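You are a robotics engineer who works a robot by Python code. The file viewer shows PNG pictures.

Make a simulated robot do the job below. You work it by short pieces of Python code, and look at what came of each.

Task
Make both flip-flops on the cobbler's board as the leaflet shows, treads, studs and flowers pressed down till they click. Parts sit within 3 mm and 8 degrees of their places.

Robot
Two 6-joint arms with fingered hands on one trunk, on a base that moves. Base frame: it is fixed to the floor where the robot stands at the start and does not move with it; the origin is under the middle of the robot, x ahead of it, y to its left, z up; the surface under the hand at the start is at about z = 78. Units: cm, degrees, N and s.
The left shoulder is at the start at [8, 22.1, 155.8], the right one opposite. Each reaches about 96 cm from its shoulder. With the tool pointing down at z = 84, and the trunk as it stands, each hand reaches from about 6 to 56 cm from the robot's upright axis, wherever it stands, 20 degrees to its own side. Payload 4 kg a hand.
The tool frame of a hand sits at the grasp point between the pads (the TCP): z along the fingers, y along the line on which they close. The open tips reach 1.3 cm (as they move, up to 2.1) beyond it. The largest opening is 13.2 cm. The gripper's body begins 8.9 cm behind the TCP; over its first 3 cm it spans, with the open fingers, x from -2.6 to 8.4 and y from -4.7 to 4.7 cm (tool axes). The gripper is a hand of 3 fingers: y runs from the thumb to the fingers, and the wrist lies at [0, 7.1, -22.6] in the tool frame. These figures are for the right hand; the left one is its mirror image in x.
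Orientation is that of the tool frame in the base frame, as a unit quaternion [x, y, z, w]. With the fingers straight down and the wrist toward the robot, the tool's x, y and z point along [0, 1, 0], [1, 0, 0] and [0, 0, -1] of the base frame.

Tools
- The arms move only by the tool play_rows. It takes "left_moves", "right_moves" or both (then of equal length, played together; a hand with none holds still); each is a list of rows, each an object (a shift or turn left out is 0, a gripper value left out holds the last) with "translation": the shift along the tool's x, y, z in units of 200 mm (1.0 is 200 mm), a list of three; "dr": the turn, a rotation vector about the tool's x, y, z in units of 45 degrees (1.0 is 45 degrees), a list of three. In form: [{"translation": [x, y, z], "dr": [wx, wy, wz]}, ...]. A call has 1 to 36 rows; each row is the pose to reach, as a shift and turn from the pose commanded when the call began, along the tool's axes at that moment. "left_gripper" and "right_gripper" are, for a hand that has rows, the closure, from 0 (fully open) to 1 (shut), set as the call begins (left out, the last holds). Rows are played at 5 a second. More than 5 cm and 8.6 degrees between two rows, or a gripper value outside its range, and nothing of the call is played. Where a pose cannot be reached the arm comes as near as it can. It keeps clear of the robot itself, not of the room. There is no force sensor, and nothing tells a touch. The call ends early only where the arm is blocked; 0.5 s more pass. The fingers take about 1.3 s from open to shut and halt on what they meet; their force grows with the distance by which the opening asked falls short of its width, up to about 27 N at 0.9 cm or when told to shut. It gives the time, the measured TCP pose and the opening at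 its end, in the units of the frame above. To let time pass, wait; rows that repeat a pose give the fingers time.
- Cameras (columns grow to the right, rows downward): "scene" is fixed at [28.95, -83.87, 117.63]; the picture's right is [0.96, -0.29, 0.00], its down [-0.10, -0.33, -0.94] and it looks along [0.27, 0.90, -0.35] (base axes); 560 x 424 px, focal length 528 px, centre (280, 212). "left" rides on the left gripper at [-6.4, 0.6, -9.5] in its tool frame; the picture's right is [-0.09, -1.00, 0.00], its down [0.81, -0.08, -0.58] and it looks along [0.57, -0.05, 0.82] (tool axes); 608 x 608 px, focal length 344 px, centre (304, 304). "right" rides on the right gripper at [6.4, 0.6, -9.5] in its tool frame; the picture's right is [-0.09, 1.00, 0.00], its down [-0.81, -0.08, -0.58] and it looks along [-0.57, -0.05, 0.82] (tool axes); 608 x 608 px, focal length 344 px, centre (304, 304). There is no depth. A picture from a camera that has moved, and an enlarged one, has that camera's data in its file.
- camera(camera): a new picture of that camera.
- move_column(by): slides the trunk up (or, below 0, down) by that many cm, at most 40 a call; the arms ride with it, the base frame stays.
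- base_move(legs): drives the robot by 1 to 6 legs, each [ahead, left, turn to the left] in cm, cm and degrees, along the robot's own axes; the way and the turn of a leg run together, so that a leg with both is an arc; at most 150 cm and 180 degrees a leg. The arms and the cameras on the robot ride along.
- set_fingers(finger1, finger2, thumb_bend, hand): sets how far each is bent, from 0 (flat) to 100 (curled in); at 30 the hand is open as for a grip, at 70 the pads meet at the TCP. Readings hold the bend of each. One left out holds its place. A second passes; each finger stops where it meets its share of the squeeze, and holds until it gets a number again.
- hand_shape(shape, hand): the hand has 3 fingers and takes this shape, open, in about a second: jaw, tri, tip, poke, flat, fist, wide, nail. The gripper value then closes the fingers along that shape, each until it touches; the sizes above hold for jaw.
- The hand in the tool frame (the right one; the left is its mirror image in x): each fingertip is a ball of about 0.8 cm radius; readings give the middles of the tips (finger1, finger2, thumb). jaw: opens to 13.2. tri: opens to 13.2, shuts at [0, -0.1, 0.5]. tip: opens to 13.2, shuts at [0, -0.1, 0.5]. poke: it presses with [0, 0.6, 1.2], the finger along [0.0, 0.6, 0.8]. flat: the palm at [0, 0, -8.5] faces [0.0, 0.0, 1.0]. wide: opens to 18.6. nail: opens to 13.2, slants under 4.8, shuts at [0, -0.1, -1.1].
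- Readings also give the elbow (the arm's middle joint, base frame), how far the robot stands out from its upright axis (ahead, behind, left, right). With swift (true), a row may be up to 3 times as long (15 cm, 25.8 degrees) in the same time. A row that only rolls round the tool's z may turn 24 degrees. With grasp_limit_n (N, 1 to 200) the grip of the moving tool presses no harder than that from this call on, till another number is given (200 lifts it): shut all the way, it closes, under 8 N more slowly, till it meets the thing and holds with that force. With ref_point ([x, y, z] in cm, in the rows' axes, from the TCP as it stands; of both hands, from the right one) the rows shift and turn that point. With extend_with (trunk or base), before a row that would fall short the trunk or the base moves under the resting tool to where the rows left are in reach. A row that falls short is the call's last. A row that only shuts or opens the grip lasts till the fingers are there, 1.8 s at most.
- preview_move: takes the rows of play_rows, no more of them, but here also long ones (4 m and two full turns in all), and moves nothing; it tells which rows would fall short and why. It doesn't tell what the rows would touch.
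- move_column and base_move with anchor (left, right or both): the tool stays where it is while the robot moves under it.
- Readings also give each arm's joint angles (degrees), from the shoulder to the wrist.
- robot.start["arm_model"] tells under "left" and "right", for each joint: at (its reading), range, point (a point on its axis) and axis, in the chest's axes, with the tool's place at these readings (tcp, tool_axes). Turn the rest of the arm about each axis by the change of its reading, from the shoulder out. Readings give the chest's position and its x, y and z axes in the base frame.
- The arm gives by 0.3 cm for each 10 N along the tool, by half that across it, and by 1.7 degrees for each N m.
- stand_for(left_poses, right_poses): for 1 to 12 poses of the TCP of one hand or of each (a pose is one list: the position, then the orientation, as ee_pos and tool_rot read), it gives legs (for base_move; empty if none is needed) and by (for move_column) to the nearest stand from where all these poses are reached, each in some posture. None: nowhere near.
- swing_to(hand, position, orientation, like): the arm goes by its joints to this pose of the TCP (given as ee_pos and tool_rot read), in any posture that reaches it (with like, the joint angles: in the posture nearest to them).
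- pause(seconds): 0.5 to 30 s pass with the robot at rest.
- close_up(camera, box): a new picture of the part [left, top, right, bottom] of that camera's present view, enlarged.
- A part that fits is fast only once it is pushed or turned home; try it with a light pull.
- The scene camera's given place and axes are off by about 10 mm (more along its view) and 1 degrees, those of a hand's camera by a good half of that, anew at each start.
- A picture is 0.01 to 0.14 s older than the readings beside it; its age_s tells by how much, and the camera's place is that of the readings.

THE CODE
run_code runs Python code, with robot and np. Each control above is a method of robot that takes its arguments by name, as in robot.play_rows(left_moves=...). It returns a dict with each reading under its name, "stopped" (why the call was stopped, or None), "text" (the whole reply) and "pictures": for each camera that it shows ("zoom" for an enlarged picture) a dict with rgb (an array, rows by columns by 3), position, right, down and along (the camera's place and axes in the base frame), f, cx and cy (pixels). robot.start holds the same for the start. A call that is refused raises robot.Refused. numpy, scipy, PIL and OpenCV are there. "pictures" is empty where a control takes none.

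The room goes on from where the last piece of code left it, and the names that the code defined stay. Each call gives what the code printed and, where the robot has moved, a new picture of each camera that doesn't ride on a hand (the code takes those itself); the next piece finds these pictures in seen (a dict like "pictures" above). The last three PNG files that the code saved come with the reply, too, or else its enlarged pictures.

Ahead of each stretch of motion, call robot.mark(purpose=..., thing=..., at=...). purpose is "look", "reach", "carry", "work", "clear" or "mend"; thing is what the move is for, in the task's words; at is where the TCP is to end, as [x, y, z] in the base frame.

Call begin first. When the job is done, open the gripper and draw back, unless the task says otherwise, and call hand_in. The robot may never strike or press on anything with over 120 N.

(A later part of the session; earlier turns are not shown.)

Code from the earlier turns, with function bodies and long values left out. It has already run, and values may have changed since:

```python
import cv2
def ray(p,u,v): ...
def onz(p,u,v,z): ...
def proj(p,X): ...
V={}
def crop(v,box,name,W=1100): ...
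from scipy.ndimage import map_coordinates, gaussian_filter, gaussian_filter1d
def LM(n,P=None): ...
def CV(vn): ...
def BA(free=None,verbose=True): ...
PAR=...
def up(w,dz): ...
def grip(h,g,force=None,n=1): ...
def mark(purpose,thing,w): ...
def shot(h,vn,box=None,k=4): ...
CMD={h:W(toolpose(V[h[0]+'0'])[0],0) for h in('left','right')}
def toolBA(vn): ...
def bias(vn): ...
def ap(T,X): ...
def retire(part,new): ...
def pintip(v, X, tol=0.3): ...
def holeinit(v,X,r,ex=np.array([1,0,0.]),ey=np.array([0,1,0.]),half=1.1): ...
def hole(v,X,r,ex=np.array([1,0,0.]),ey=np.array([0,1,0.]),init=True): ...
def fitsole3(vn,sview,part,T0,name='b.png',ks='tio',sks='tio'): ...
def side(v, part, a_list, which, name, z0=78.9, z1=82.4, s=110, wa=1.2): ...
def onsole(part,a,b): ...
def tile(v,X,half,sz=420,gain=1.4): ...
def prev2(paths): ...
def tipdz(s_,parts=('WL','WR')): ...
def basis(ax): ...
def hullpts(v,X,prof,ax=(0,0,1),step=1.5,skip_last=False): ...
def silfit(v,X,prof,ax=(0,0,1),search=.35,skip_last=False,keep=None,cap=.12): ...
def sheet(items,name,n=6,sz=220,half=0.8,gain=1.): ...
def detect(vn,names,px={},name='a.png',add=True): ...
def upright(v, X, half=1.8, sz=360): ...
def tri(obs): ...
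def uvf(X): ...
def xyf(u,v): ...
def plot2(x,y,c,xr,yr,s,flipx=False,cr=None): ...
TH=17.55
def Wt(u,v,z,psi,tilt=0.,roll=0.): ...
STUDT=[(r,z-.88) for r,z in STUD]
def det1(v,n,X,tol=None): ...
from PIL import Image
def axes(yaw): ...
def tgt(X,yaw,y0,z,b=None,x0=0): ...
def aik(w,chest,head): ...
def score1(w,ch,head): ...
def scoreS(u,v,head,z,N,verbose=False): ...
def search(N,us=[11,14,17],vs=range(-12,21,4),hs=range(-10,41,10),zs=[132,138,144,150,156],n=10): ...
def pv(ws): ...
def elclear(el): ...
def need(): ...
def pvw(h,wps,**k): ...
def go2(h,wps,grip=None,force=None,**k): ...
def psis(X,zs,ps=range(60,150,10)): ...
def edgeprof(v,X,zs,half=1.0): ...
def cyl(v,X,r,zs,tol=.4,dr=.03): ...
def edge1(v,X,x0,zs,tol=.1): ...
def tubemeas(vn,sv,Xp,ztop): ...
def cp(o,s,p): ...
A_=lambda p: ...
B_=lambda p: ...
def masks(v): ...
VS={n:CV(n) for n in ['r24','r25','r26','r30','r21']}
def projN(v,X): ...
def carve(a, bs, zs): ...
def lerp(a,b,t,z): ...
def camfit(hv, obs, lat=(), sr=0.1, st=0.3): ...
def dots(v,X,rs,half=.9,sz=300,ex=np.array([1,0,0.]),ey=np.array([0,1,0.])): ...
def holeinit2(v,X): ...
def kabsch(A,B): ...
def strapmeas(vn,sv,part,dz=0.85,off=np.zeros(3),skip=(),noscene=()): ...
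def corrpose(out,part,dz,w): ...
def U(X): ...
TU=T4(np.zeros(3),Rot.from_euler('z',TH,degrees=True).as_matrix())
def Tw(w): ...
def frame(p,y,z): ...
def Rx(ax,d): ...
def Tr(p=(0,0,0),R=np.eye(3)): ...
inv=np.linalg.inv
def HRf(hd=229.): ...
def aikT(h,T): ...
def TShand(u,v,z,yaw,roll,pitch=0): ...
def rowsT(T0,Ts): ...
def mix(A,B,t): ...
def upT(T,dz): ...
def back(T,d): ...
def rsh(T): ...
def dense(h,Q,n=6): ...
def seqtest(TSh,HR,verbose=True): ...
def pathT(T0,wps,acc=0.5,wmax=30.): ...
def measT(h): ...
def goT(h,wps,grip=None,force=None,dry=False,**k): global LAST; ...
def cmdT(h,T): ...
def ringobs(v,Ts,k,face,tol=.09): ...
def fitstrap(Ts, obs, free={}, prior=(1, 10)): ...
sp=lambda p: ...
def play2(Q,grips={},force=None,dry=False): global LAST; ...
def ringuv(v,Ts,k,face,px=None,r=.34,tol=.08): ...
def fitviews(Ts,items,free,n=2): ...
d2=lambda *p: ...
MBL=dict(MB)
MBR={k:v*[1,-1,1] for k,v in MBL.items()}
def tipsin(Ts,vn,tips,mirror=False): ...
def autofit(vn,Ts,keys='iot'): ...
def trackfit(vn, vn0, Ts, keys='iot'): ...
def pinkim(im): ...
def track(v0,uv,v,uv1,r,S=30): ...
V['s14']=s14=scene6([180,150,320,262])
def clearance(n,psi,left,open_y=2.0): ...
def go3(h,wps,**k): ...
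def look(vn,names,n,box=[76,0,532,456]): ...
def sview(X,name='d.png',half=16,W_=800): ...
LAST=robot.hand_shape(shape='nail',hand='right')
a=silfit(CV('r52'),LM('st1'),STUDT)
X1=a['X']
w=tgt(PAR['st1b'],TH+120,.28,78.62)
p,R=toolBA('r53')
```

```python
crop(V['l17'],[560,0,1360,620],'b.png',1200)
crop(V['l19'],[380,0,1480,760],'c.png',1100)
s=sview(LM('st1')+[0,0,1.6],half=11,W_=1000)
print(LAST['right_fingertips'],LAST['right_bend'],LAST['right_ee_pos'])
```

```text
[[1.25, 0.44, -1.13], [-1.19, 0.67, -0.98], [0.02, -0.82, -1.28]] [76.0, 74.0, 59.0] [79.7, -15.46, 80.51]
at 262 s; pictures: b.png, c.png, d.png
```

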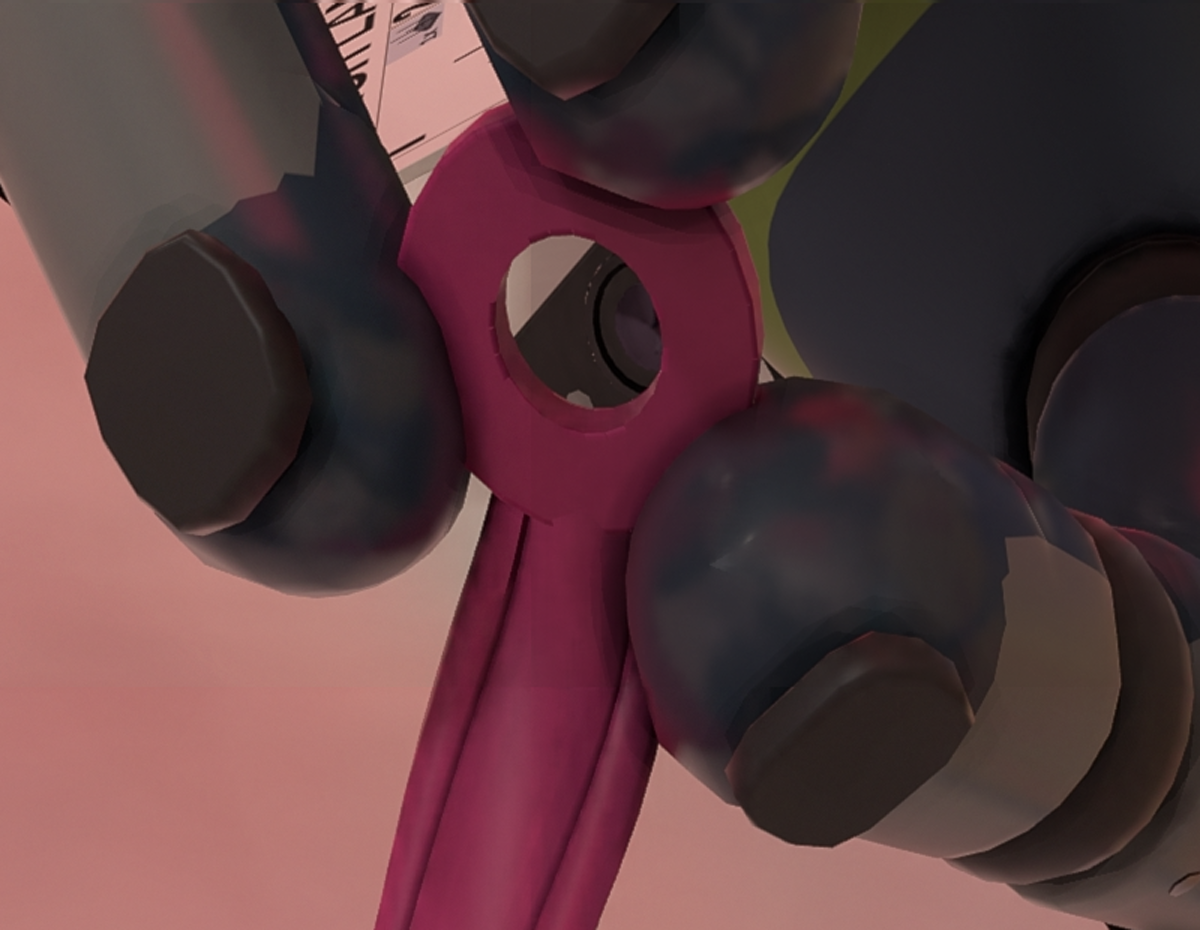

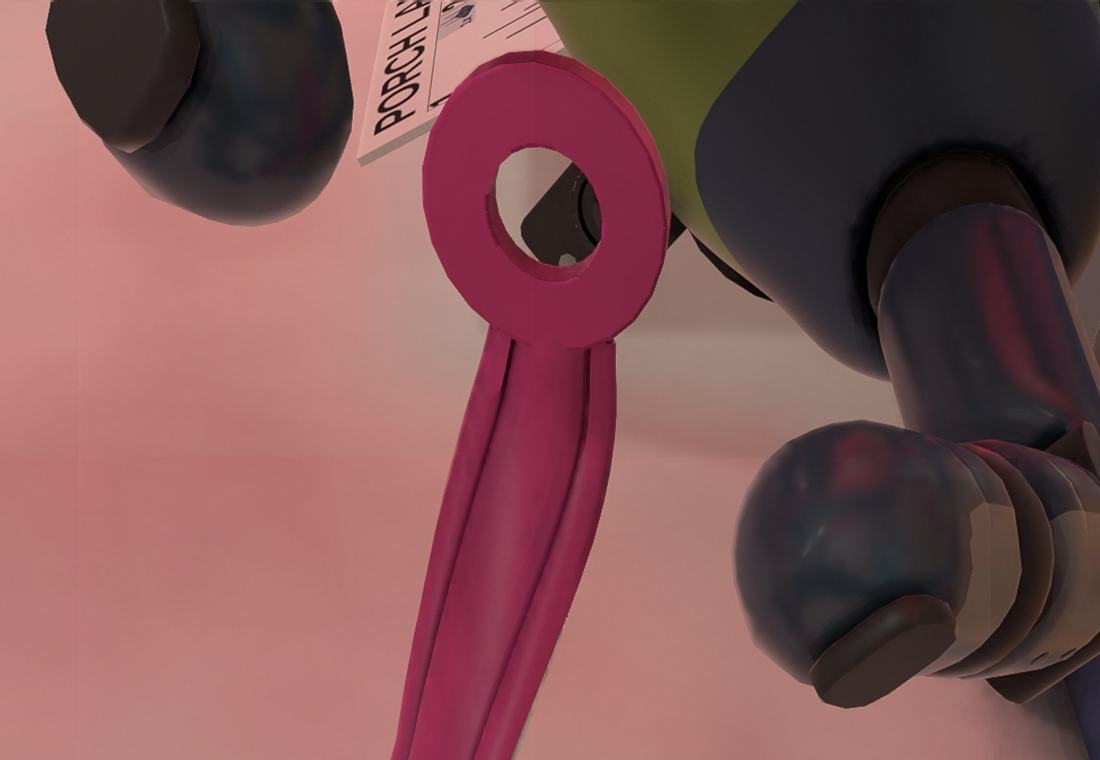

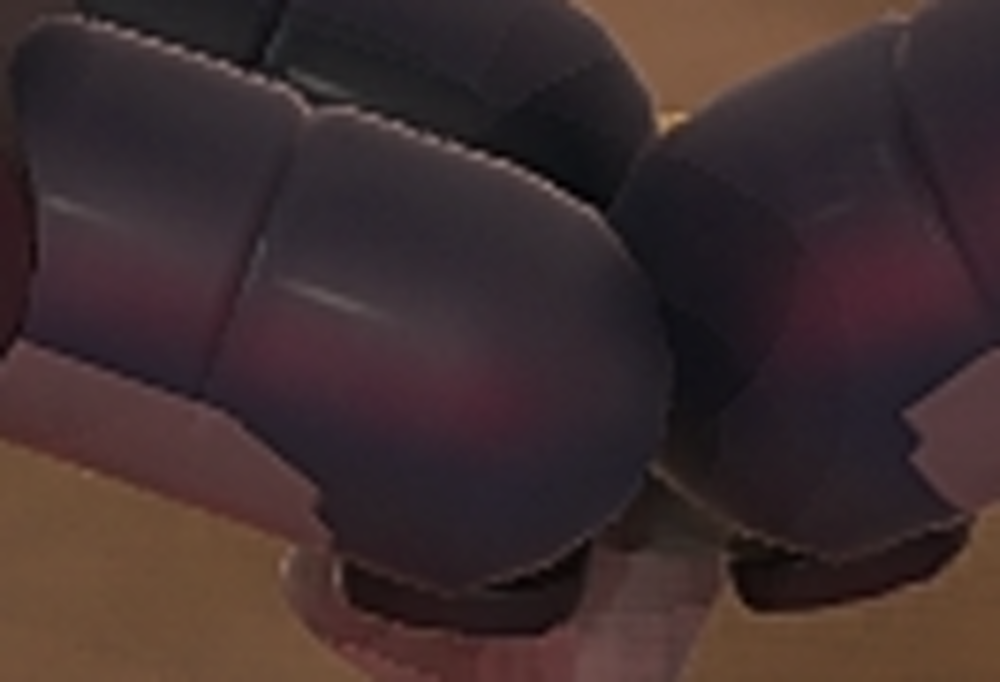

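```python
robot.mark(purpose='mend',thing='stud',at=up(CMD['right'],-1.5)[:3].tolist())
go3('right',[(up(CMD['right'],-1.5),1.6)])
shot('right','r56',[76,76,532,456]); crop(V['r56'],[850,750,1650,1450],'b.png',800); s=sview(LM('st1'),half=16)
detect('r56',['fy1','st2']); BA(free=['e_r56'],verbose=False); p,R=toolBA('r56'); print(p)
```

```text
8 rows every row is in reach (33, 'q6b')
right t 263.9 stop None meas-cmd [ 0.16 -0.08  0.07] [ 0.14 -0.31 -0.11] open 0.01 [[1.25, 0.44, -1.13], [-1.19, 0.67, -0.98], [0.02, -0.82, -1.28]] [50.0, 1.9, 0.0, 72.8, -31.5, -44.5, -128.0]
r56 cam-derived pose - cmd [ 0.16 -0.02  0.17 -0.16 -0.32  0.05]
fy1 [-0.02  0.03  0.01] q 0.517; st2 [-0.01  0.03  0.01] q 0.353; 
[ 79.517 -15.514  79.164]
at 264 s; pictures: scene, b.png, d.png, a.png
```

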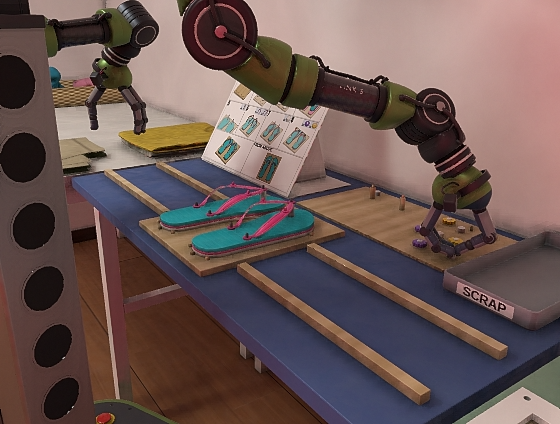

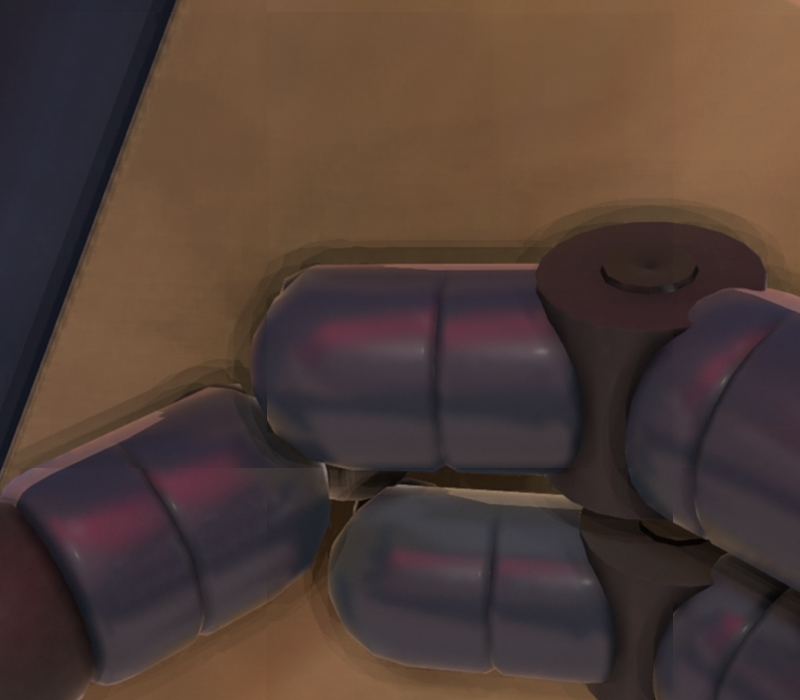

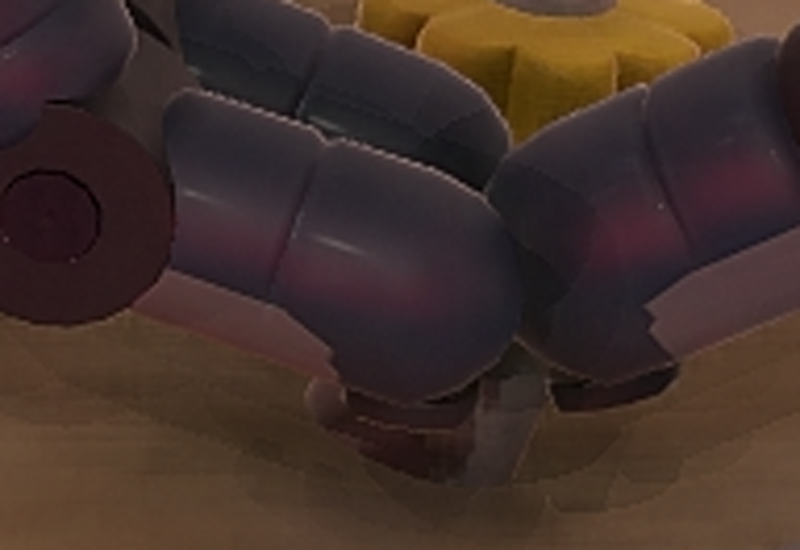

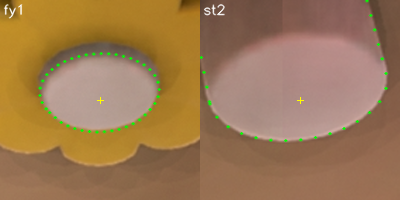

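```python
def overlay(v,X,curves,half=1.8,sz=900,gain=1.8):
    uv=proj(v,X); k=half*v['f']/((X-v['position'])@v['along']); s_=sz/2/k
    im=cv2.warpAffine(v['rgb'],np.array([[s_,0,sz/2-s_*uv[0]],[0,s_,sz/2-s_*uv[1]]]),(sz,sz),flags=cv2.INTER_CUBIC)
    im=np.clip(im*gain,0,255).astype(np.uint8)
    for P_,col in curves:
        for q in (projN(v,np.array(P_))-uv)*s_+sz/2: cv2.circle(im,(int(round(q[0])),int(round(q[1]))),1,col,-1)
    return im
th=np.linspace(0,2*np.pi,60,endpoint=False)
def ring(X,r,ex=np.array([1,0,0.]),ey=np.array([0,1,0.])): return X+r*(np.cos(th)[:,None]*ex+np.sin(th)[:,None]*ey)
def ballc(v,X,r): return ring(X,r,v['right'],v['down'])
Xs=p+R@[0,.35,0]; Xs[2]=78.66
cv_=[(ring(Xs,.71),(0,255,0)),(ring(Xs+[0,0,.79],.71),(255,255,0))]+[(ballc(s,p+R@np.array(t),r),(0,200,255)) for t,r in zip(LAST['right_fingertips'],(.8,.8,.9))]
Image.fromarray(overlay(s,Xs+[0,0,.8],cv_,2.2,gain=2.5)).save('a.png')
```

```text
at 264 s; pictures: a.png
```

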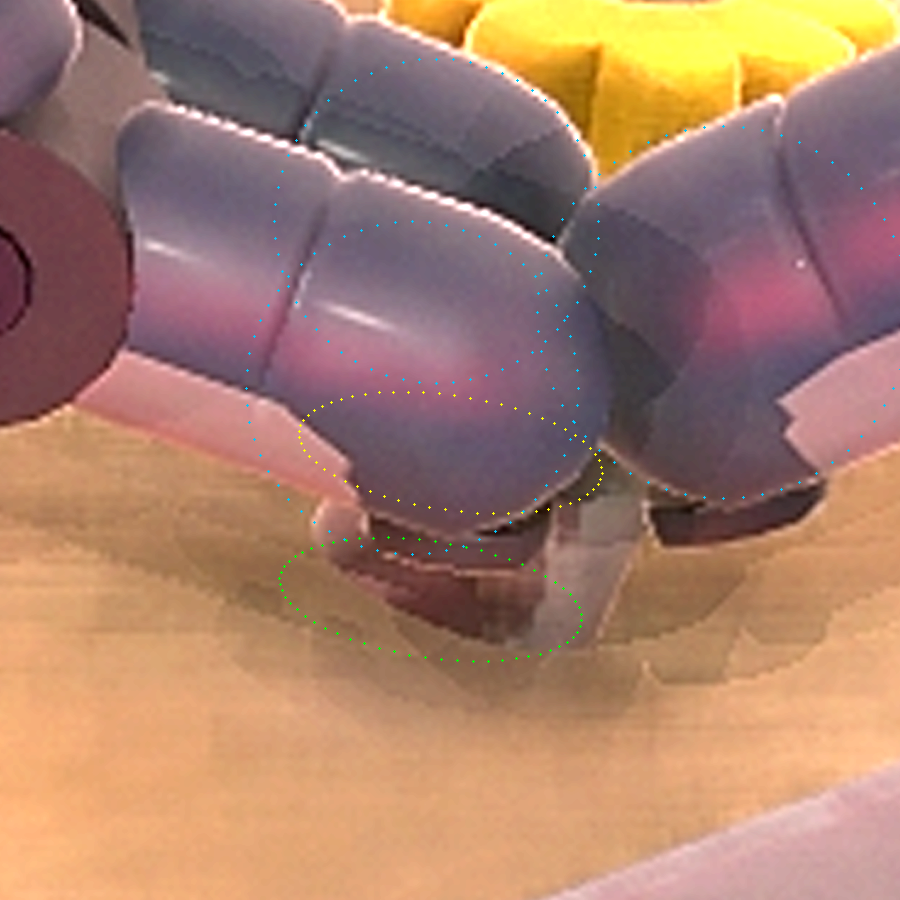

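```python
grip('right',0.84)
shot('right','r57',[76,76,532,456]); crop(V['r57'],[850,750,1650,1450],'b.png',800); s=sview(LM('st1'),half=20)
detect('r57',['fy1','st2']); BA(free=['e_r57'],verbose=False); p,R=toolBA('r57'); print(p)
a=silfit(CV('r57'),PAR['st1b'],STUDT); X1=onz(CV('r57'),*a['uv'],79.55); print(X1,R.T@(X1-p))
```

```text
right t 265.3 stop None meas [ 79.5  -15.51  79.03 137.44  -0.26  -0.01] -cmd [ 0.15 -0.05  0.03 -0.11 -0.26 -0.01] open 2.37 tips [[1.14, 2.17, -1.01], [-1.26, 2.04, -1.11], [0.02, -1.98, -1.16]] q [49.9, 1.9, 0.0, 72.7, -31.5, -44.5, -127.9] chest z 151.79
r57 cam-derived pose - cmd [ 0.14  0.01  0.12 -0.15 -0.3   0.03]
fy1 [-0.01  0.04  0.02] q 0.515; st2 [-0.01  0.05  0.02] q 0.345; 
[ 79.506 -15.484  79.099]
[ 79.688 -15.413  79.55 ] [-0.178 -0.086 -0.45 ]
at 266 s; pictures: scene, b.png, d.png, a.png
```

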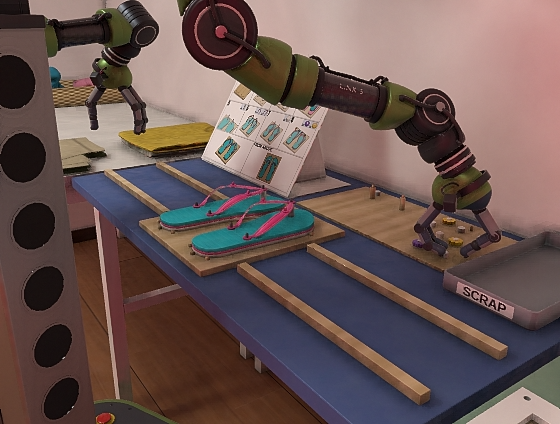

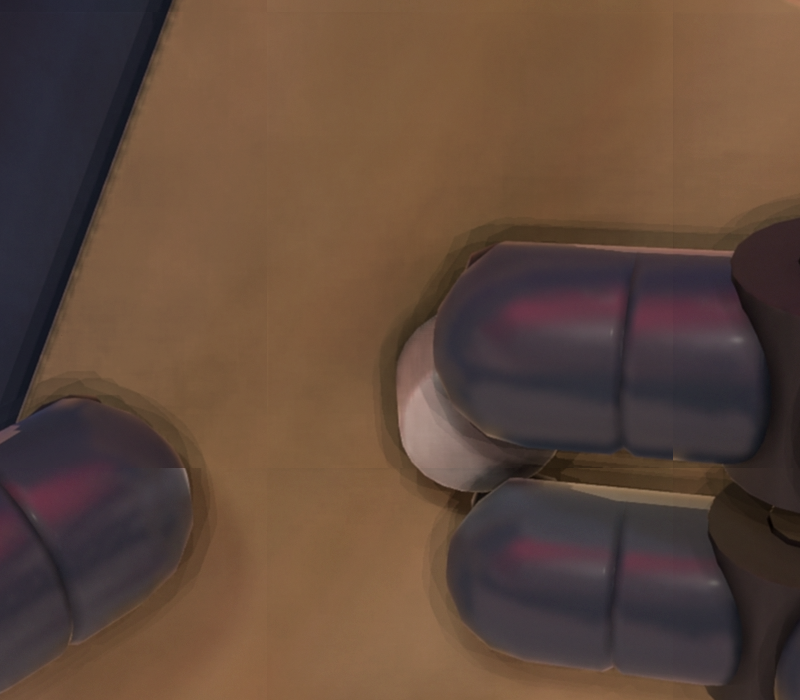

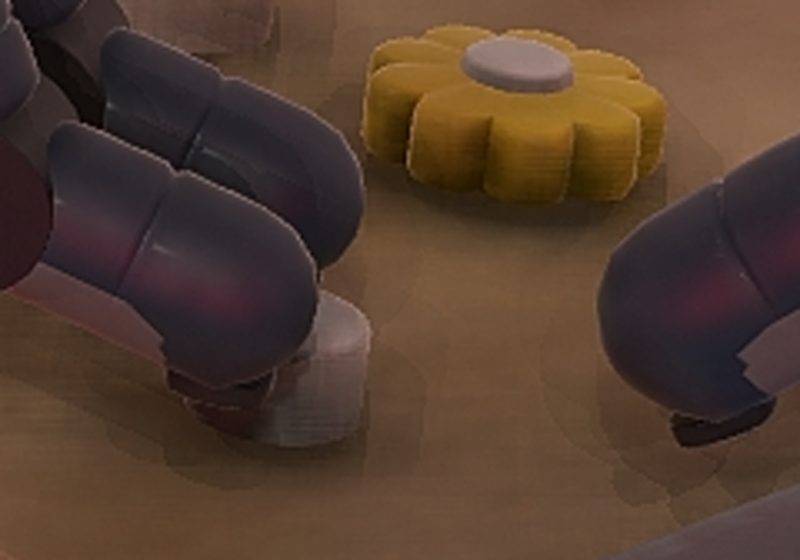

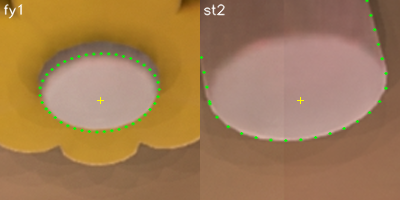

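```python
hv=CV('r57'); ims=[]
Xs=p+R@[0,1.3,0]; Xs[2]=78.66
def studc(X,ax=np.array([0,0,1.])):
    ex=np.cross([0,1,0],ax); ex/=np.linalg.norm(ex); ey=np.cross(ax,ex)
    return [(ring(X,.71,ex,ey),(0,255,0)),(ring(X+.79*ax,.71,ex,ey),(255,255,0))]
Image.fromarray(np.hstack([overlay(s,Xs+[0,0,.6],studc(Xs),1.6,700,2.5),overlay(hv,Xs+[0,0,.6],studc(Xs),1.6,700,2)])).save('a.png')
```

```text
at 266 s; pictures: a.png
```

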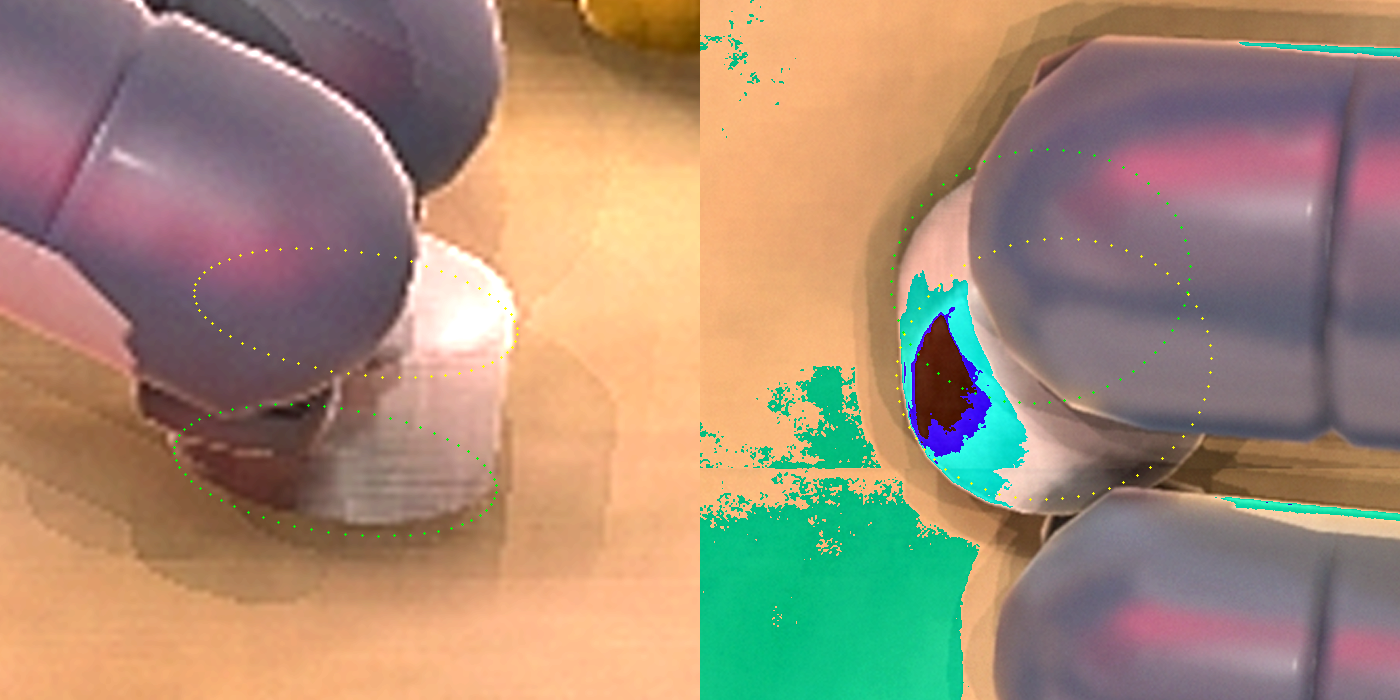

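```python
w=CMD['right'].copy(); ex,ey=axes(w[3]); w[:3]+=1.05*ey-.07*ex
go3('right',[(w,4)],grip=1.0,force=3,acc=.3)
shot('right','r58',[76,76,532,456]); crop(V['r58'],[850,750,1650,1450],'b.png',800); s=sview(LM('st1')+ey,half=20)
detect('r58',['fy1','st2']); BA(free=['e_r58'],verbose=False); p,R=toolBA('r58'); print(p)
Xs=p+R@[0,.2,0]; Xs[2]=78.66; hv=CV('r58')
Image.fromarray(np.hstack([overlay(s,Xs+[0,0,.6],studc(Xs),1.6,700,2.5),overlay(hv,Xs+[0,0,.6],studc(Xs),1.6,700,1.6)])).save('a.png')
```

```text
3 rows every row is in reach (33, 'q6b')
right t 267.4 stop None meas-cmd [ 0.1  -0.12  0.11] [ 0.09 -0.21 -0.11] open 0.04 [[1.24, 0.68, -1.0], [-1.24, 0.57, -0.88], [-0.04, -0.73, -1.24]] [48.9, 0.6, 0.0, 74.2, -32.0, -45.2, -126.9]
r58 cam-derived pose - cmd [ 0.12  0.06  0.12  0.03 -0.13 -0.02]
fy1 [-0.09  0.1  -0.  ] q 0.508; st2 [-0.09  0.09 -0.01] q 0.356; 
[ 78.806 -14.748  79.146]
at 267 s; pictures: scene, b.png, d.png, a.png
```

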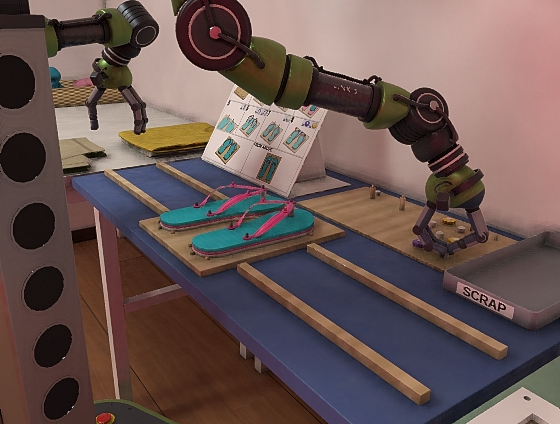

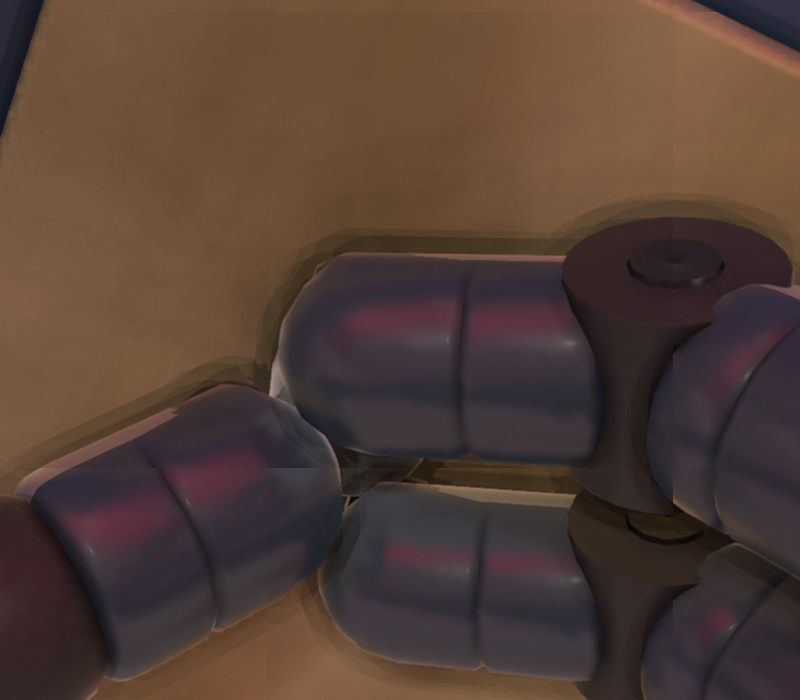

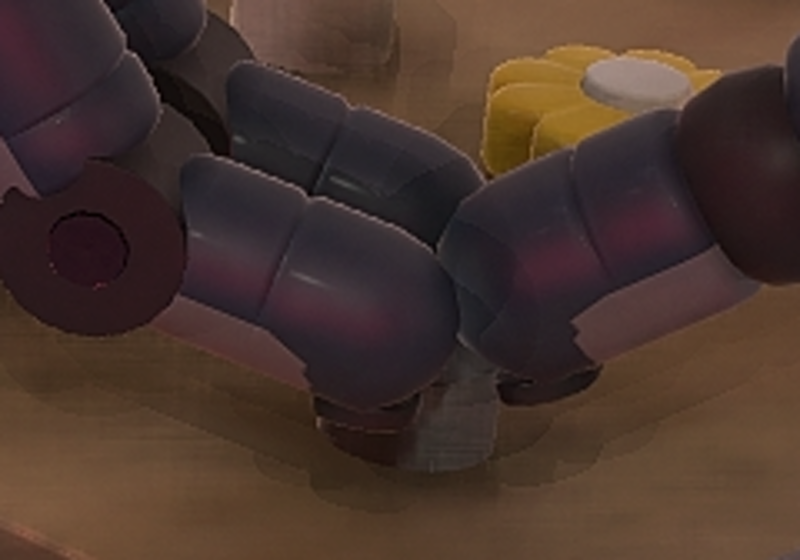

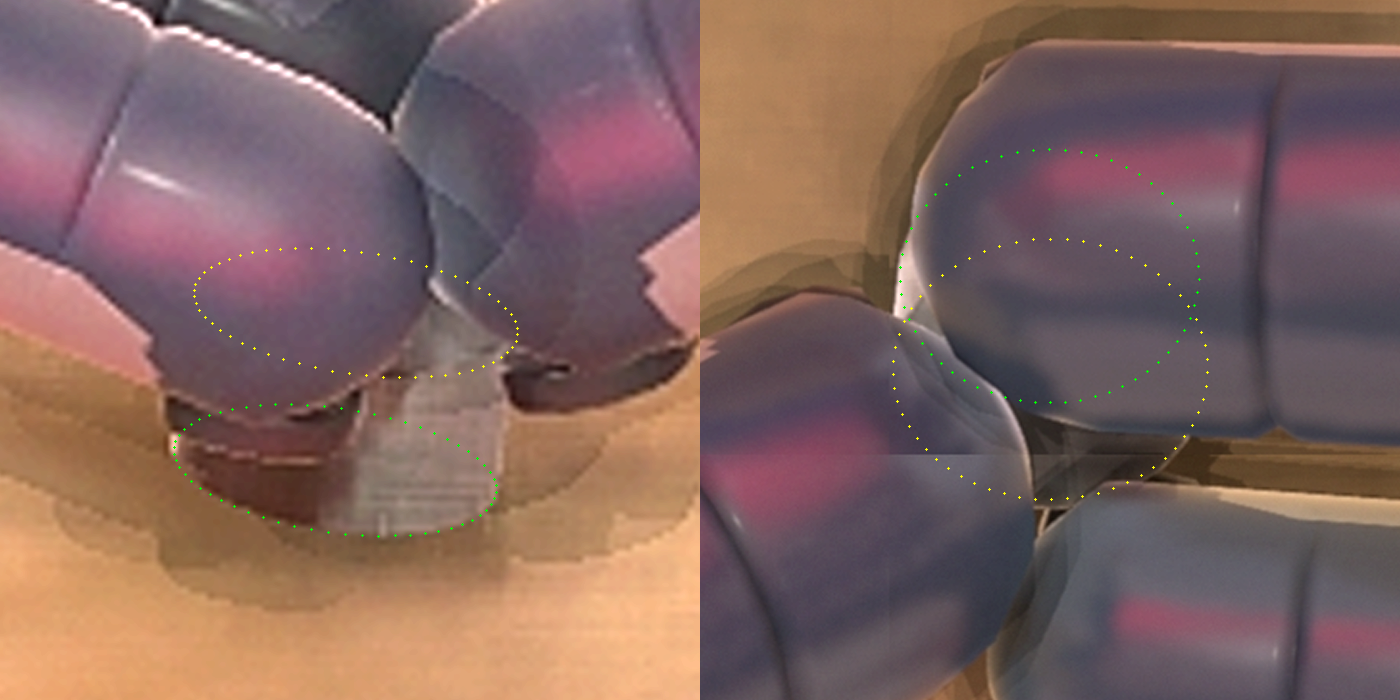

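```python
mark('carry','stud',tgt(LM('WR_t^'),TH+116,.2,84.4))
go3('right',[(up(CMD['right'],2),3.5)])
shot('right','r59',[76,76,532,456]); p,R=toolBA('r59'); s=sview(p,half=20)
detect('r59',['fy1','st2']); BA(free=['e_r59'],verbose=False); p,R=toolBA('r59'); print(p)
Xs=p+R@[0,.2,.49]; hv=CV('r59')
Image.fromarray(np.hstack([overlay(s,Xs+[0,0,.6],studc(Xs),1.6,700,2.5),overlay(hv,Xs+[0,0,.6],studc(Xs),1.6,700,1.6)])).save('a.png')
```

```text
6 rows every row is in reach (34, 'q6b')
right t 269.2 stop None meas-cmd [ 0.17 -0.03 -0.04] [ 0.2  -0.16 -0.11] open 0.04 [[1.23, 0.46, -1.0], [-1.24, 0.57, -0.88], [-0.04, -0.73, -1.24]] [49.0, -0.5, 0.0, 79.0, -30.2, -48.3, -129.6]
r59 cam-derived pose - cmd [ 0.1  -0.01  0.17 -0.06 -0.27 -0.02]
fy1 [-0.02  0.08  0.03] q 0.521; st2 [-0.03  0.08  0.02] q 0.346; 
[ 78.756 -14.775  81.133]
at 269 s; pictures: scene, d.png, a.png
```

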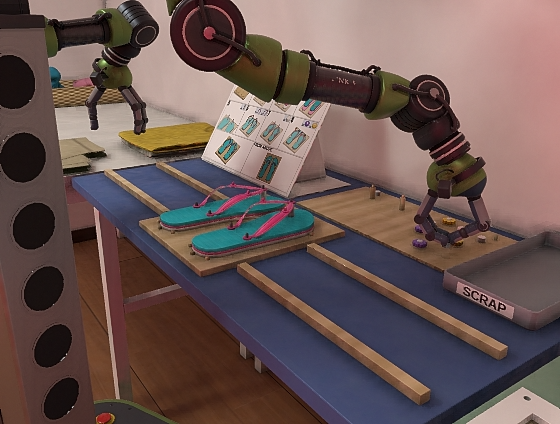

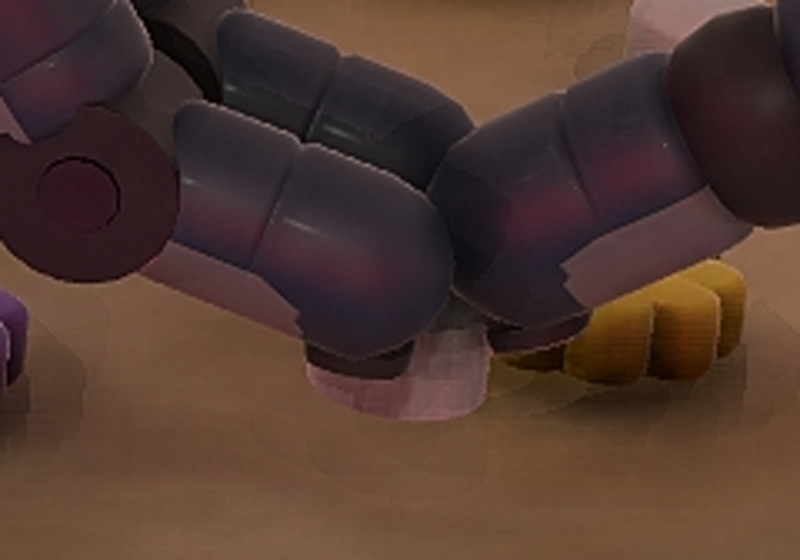

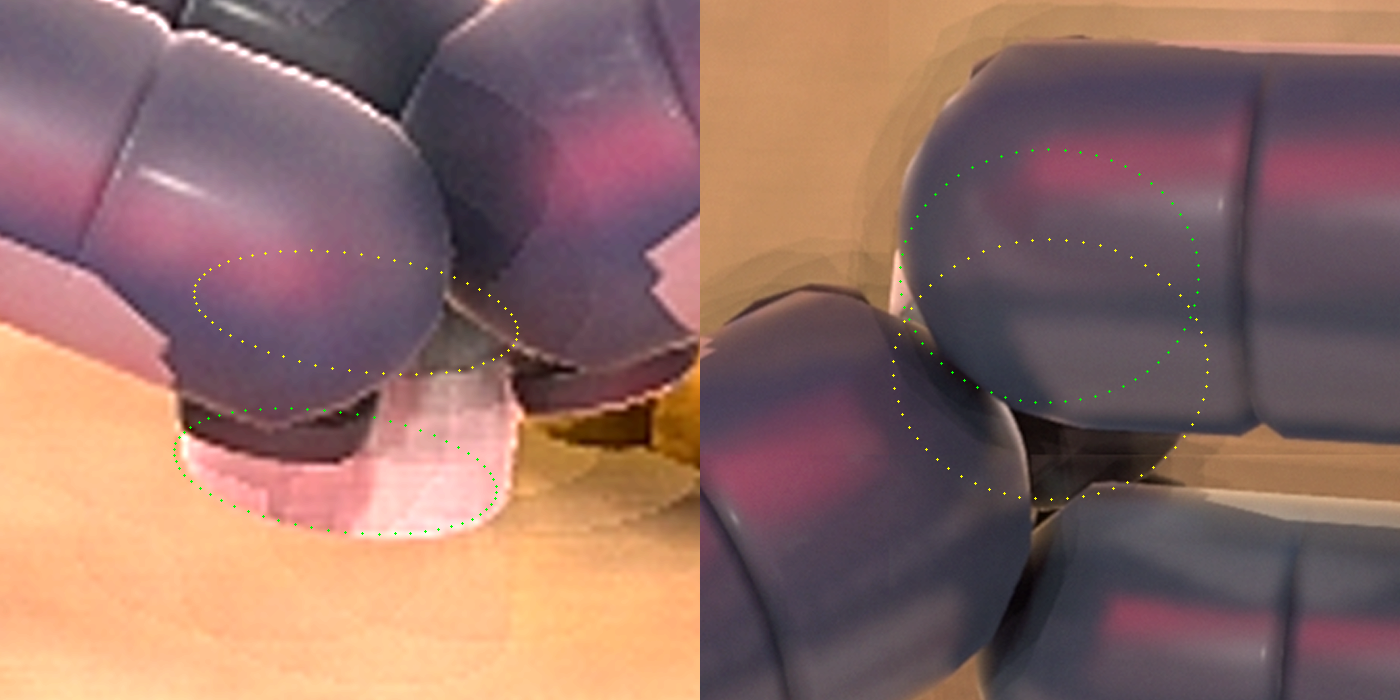

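```python
def carry(w,zc=87.0,v=18,lift=None,grip=None,force=None,fin=3,hv=1.0):
    w0=CMD['right'].copy(); wps=[]
    if lift: wps.append((up(w0,lift),4))
    z1=max(w0[2]+(lift or 0),w0[2]+0.6*(zc-w0[2]))
    wps+=[(lerp(w0,w,.15,z1),v*.7),(lerp(w0,w,.5,max(zc,w[2]+hv)),v),(lerp(w0,w,.88,max(zc,w[2]+hv)),v),(up(w,hv),8),(w,fin)]
    return go3('right',wps,grip=grip,force=force,wmax=40)
Xp=LM('WR_t^'); wh=tgt(Xp,TH+115,.15,Xp[2]+.35+.49,x0=-.03)
carry(wh,86.3)
shot('right','r60'); Image.fromarray(V['r60']['rgb']).resize((1216,1216),Image.LANCZOS).save('b.png'); s=sview(Xp+[0,0,.5],half=20)
```

```text
15 rows every row is in reach (7, 'el')
right t 273.1 stop None meas-cmd [-0.02 -0.18  0.05] [ 0.15 -0.07  0.37] open 0.04 [[1.19, 0.45, -1.12], [-1.26, 0.44, -0.99], [-0.04, -0.73, -1.24]] [-3.3, -23.0, 0.0, 106.3, -39.9, -86.5, -83.3]
r60 cam-derived pose - cmd [ 0.02 -0.01  0.13  0.26 -0.23 -0.24]
at 273 s; pictures: scene, b.png, d.png
```

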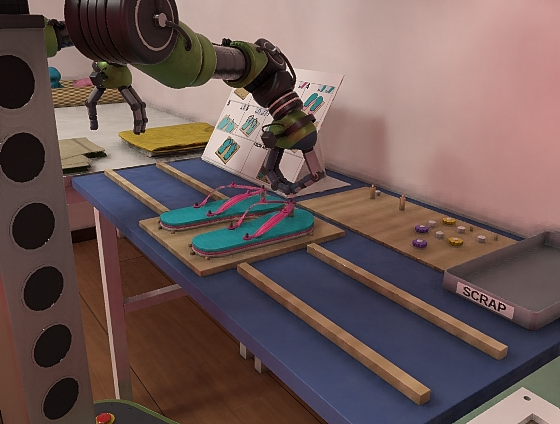

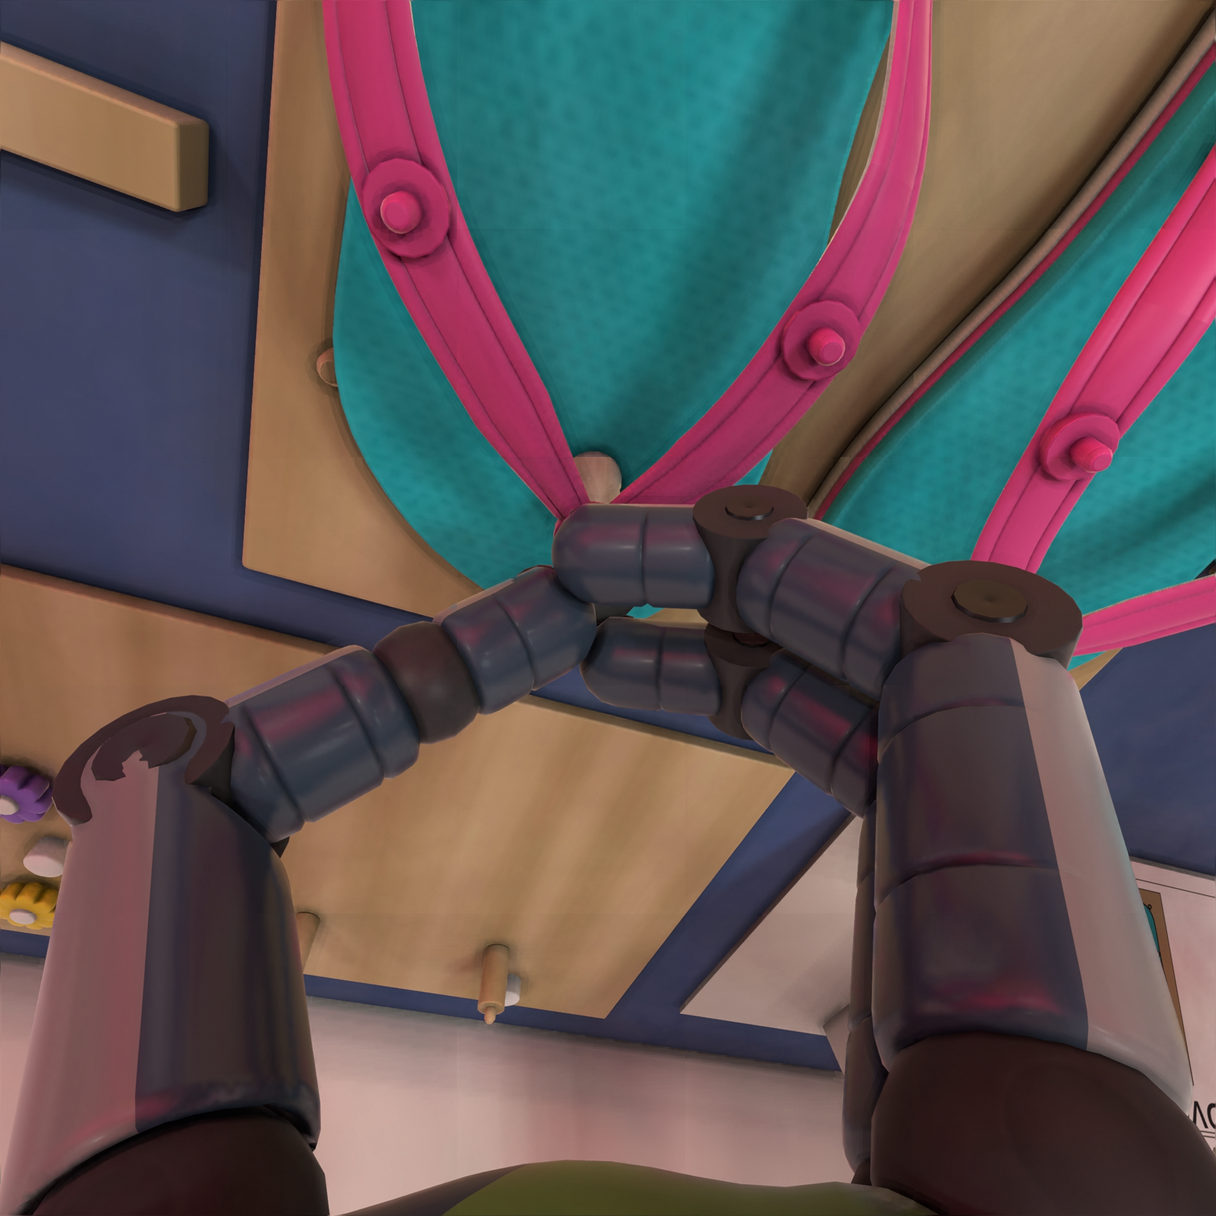

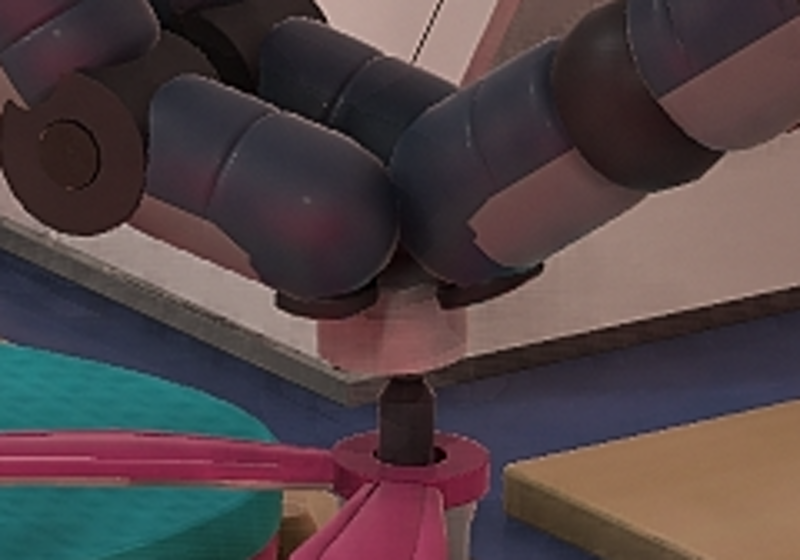

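```python
def T2(a,b,c=0): return TU@Tr([a,b,c])
PEG0={'Ri':ap(T2(56.787,-12.491,83.85),MBR['pi']),'Ro':ap(T2(56.787,-12.491,83.85),MBR['po']),'Li':ap(T2(56.79,-2.87,83.85),MBL['pi']),'Lo':ap(T2(56.79,-2.87,83.85),MBL['po'])}
def pegc(X): return [(ring(X,.17)[::2],(0,255,0)),(ring(X-[0,0,.6],.625)[::2],(255,255,0)),(ring(X-[0,0,.1],.25)[::2],(0,200,255))]
hv=CV('r60')
row1=[overlay(hv,PEG0[k],pegc(PEG0[k]),1,300,1.3) for k in ['Ri','Ro','Li']]+[overlay(hv,Xp-[0,0,3.6],[(ring(Xp-[0,0,3.62],.66),(0,255,0))],1,300,1.3)]
row2=[overlay(s14,PEG0[k],pegc(PEG0[k]),1,300,1.3) for k in ['Ri','Ro','Li','Lo']]
A0=T2(82.35,-17.17,81.5); B0=T2(82.35,-8.42,81.5)
row3=[overlay(CV(vn),ap(T_,M_[k]),pegc(ap(T_,M_[k])),1,300,1.3) for vn,T_,M_ in (('r32',A0,MBR),('r38',B0,MBL)) for k in ('pi','po')]
Image.fromarray(np.vstack([np.hstack(r_) for r_ in (row1,row2,row3)])).save('a.png')
```

```text
at 273 s; pictures: a.png
```

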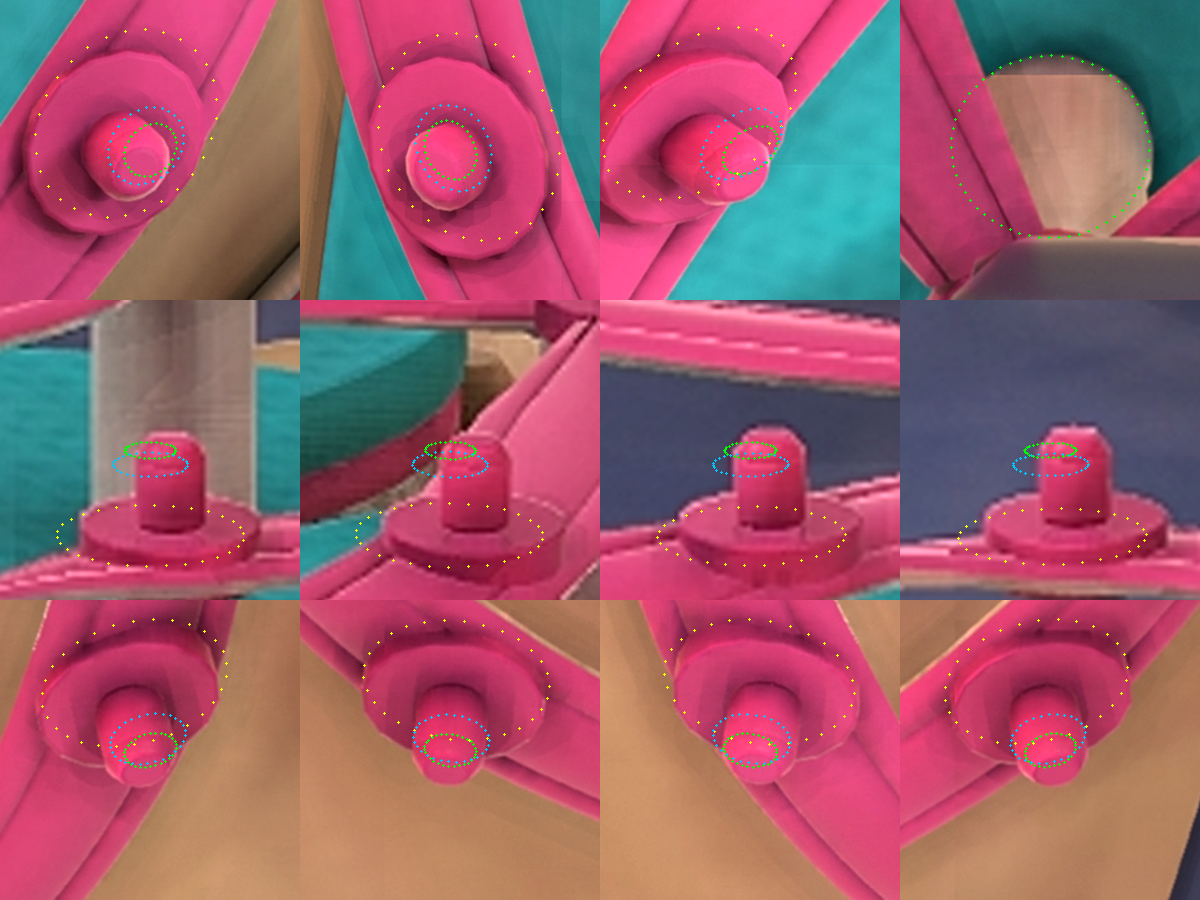

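```python
def hullcurve(v,X,prof,n=90,ax=np.array([0,0,1.])):
    ex=np.cross([0,1,0],ax); ex/=np.linalg.norm(ex); ey=np.cross(ax,ex)
    P_=projN(v,np.vstack([ring(X+z*ax,r,ex,ey) for r,z in prof])); H=cv2.convexHull(P_.astype(np.float32))[:,0].astype(float); H=np.vstack([H,H[:1]])
    d=np.r_[0,np.cumsum(np.linalg.norm(np.diff(H,axis=0),axis=1))]; t=np.linspace(0,d[-1],n,endpoint=False)
    Q=np.c_[np.interp(t,d,H[:,0]),np.interp(t,d,H[:,1])]; T_=np.roll(Q,-1,0)-np.roll(Q,1,0); T_/=np.linalg.norm(T_,axis=1)[:,None]; N=np.c_[T_[:,1],-T_[:,0]]
    N*=np.sign(((Q-Q.mean(0))*N).sum(1))[:,None]; return Q,N
def curvefit(v,X,Q,N,search=.3,cap=.06,sg=.02):
    pc=v['f']/((X-v['position'])@v['along']); m_=int(search*pc+12); x0,y0=(Q.min(0)-m_).astype(int); x1,y1=(Q.max(0)+m_).astype(int)
    I=cv2.getRectSubPix(v['rgb'],(int(x1-x0)|1,int(y1-y0)|1),(float(x0+(int(x1-x0)|1)//2),float(y0+(int(y1-y0)|1)//2))); I=np.log(I+12.); sp_=max(sg*pc,1.)
    gx=gaussian_filter(I,(sp_,sp_,0),order=(0,1,0))*sp_; gy=gaussian_filter(I,(sp_,sp_,0),order=(1,0,0))*sp_
    def sc(d):
        c=(Q+d-[x0,y0]).T[::-1]; g=np.stack([map_coordinates(gx[...,k],c,order=1)*N[:,0]+map_coordinates(gy[...,k],c,order=1)*N[:,1] for k in range(3)],1)
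        return np.tanh(np.linalg.norm(g,axis=1)/cap).mean()
    g=np.arange(-search,search+1e-6,.025)*pc; b=max((sc(np.array([a,c])),a,c) for a in g for c in g); g=np.arange(-.025,.0251,.005)*pc
    b=max((sc(np.array([b[1]+a,b[2]+c])),b[1]+a,b[2]+c) for a in g for c in g); return proj(v,X)+b[1:],b[0]
def pegfit(v,X,search=.3):
    Q,N=hullcurve(v,X,[(.13,0),(.24,-.11),(.24,-.6)],50); Q2,N2=hullcurve(v,X,[(.6,-.6)],60)
    H=Q.astype(np.float32); k=np.array([cv2.pointPolygonTest(H,(float(a),float(b)),False)<0 for a,b in Q2]); Q=np.vstack([Q,Q2[k]]); N=np.vstack([N,N2[k]])
    uv,q=curvefit(v,X,Q,N,search); d=ray(v,*uv); Xn=v['position']+d*((X-v['position'])@d)/(d@d); return uv,q,Xn
def pegc(X): return [(ring(X,.13)[::3],(0,255,0)),(ring(X-[0,0,.6],.6)[::2],(255,255,0)),(ring(X-[0,0,.11],.24)[::2],(0,200,255))]
ims=[]; s10c=CV('s0')
for T_,M_,vs,nm in ((A0,MBR,['r32','r33','r25'],'A'),(B0,MBL,['r38','r25','r24'],'B')):
    for k in ('pi','po'):
        X=ap(T_,M_[k]+[.12,0,.07]); o_=[]
        for v in [CV(x) for x in vs if not(nm=='A' and k=='po' and x=='r25')]+[VS['s10']]:
            uv,q,Xn=pegfit(v,X); o_.append((v,uv)); ims.append(overlay(v,Xn,pegc(Xn),.9,160,1.3))
        Xt,e=tri(o_); print(nm,k,ap(inv(T_),Xt).round(3),e)
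while len(ims)%8: ims.append(ims[0]*0)
Image.fromarray(np.vstack([np.hstack(ims[i:i+8]) for i in range(0,len(ims),8)])).save('a.png')
```

```text
A pi [-4.988  2.162  1.077] [0.009, 0.014, 0.057, 0.02]
A po [-4.623 -4.377  1.08 ] [0.013, 0.009, 0.033]
B pi [-4.978 -2.173  1.021] [0.009, 0.028, 0.009, 0.028]
B po [-4.601  4.373  1.037] [0.01, 0.031, 0.009, 0.022]
at 273 s; pictures: a.png
```

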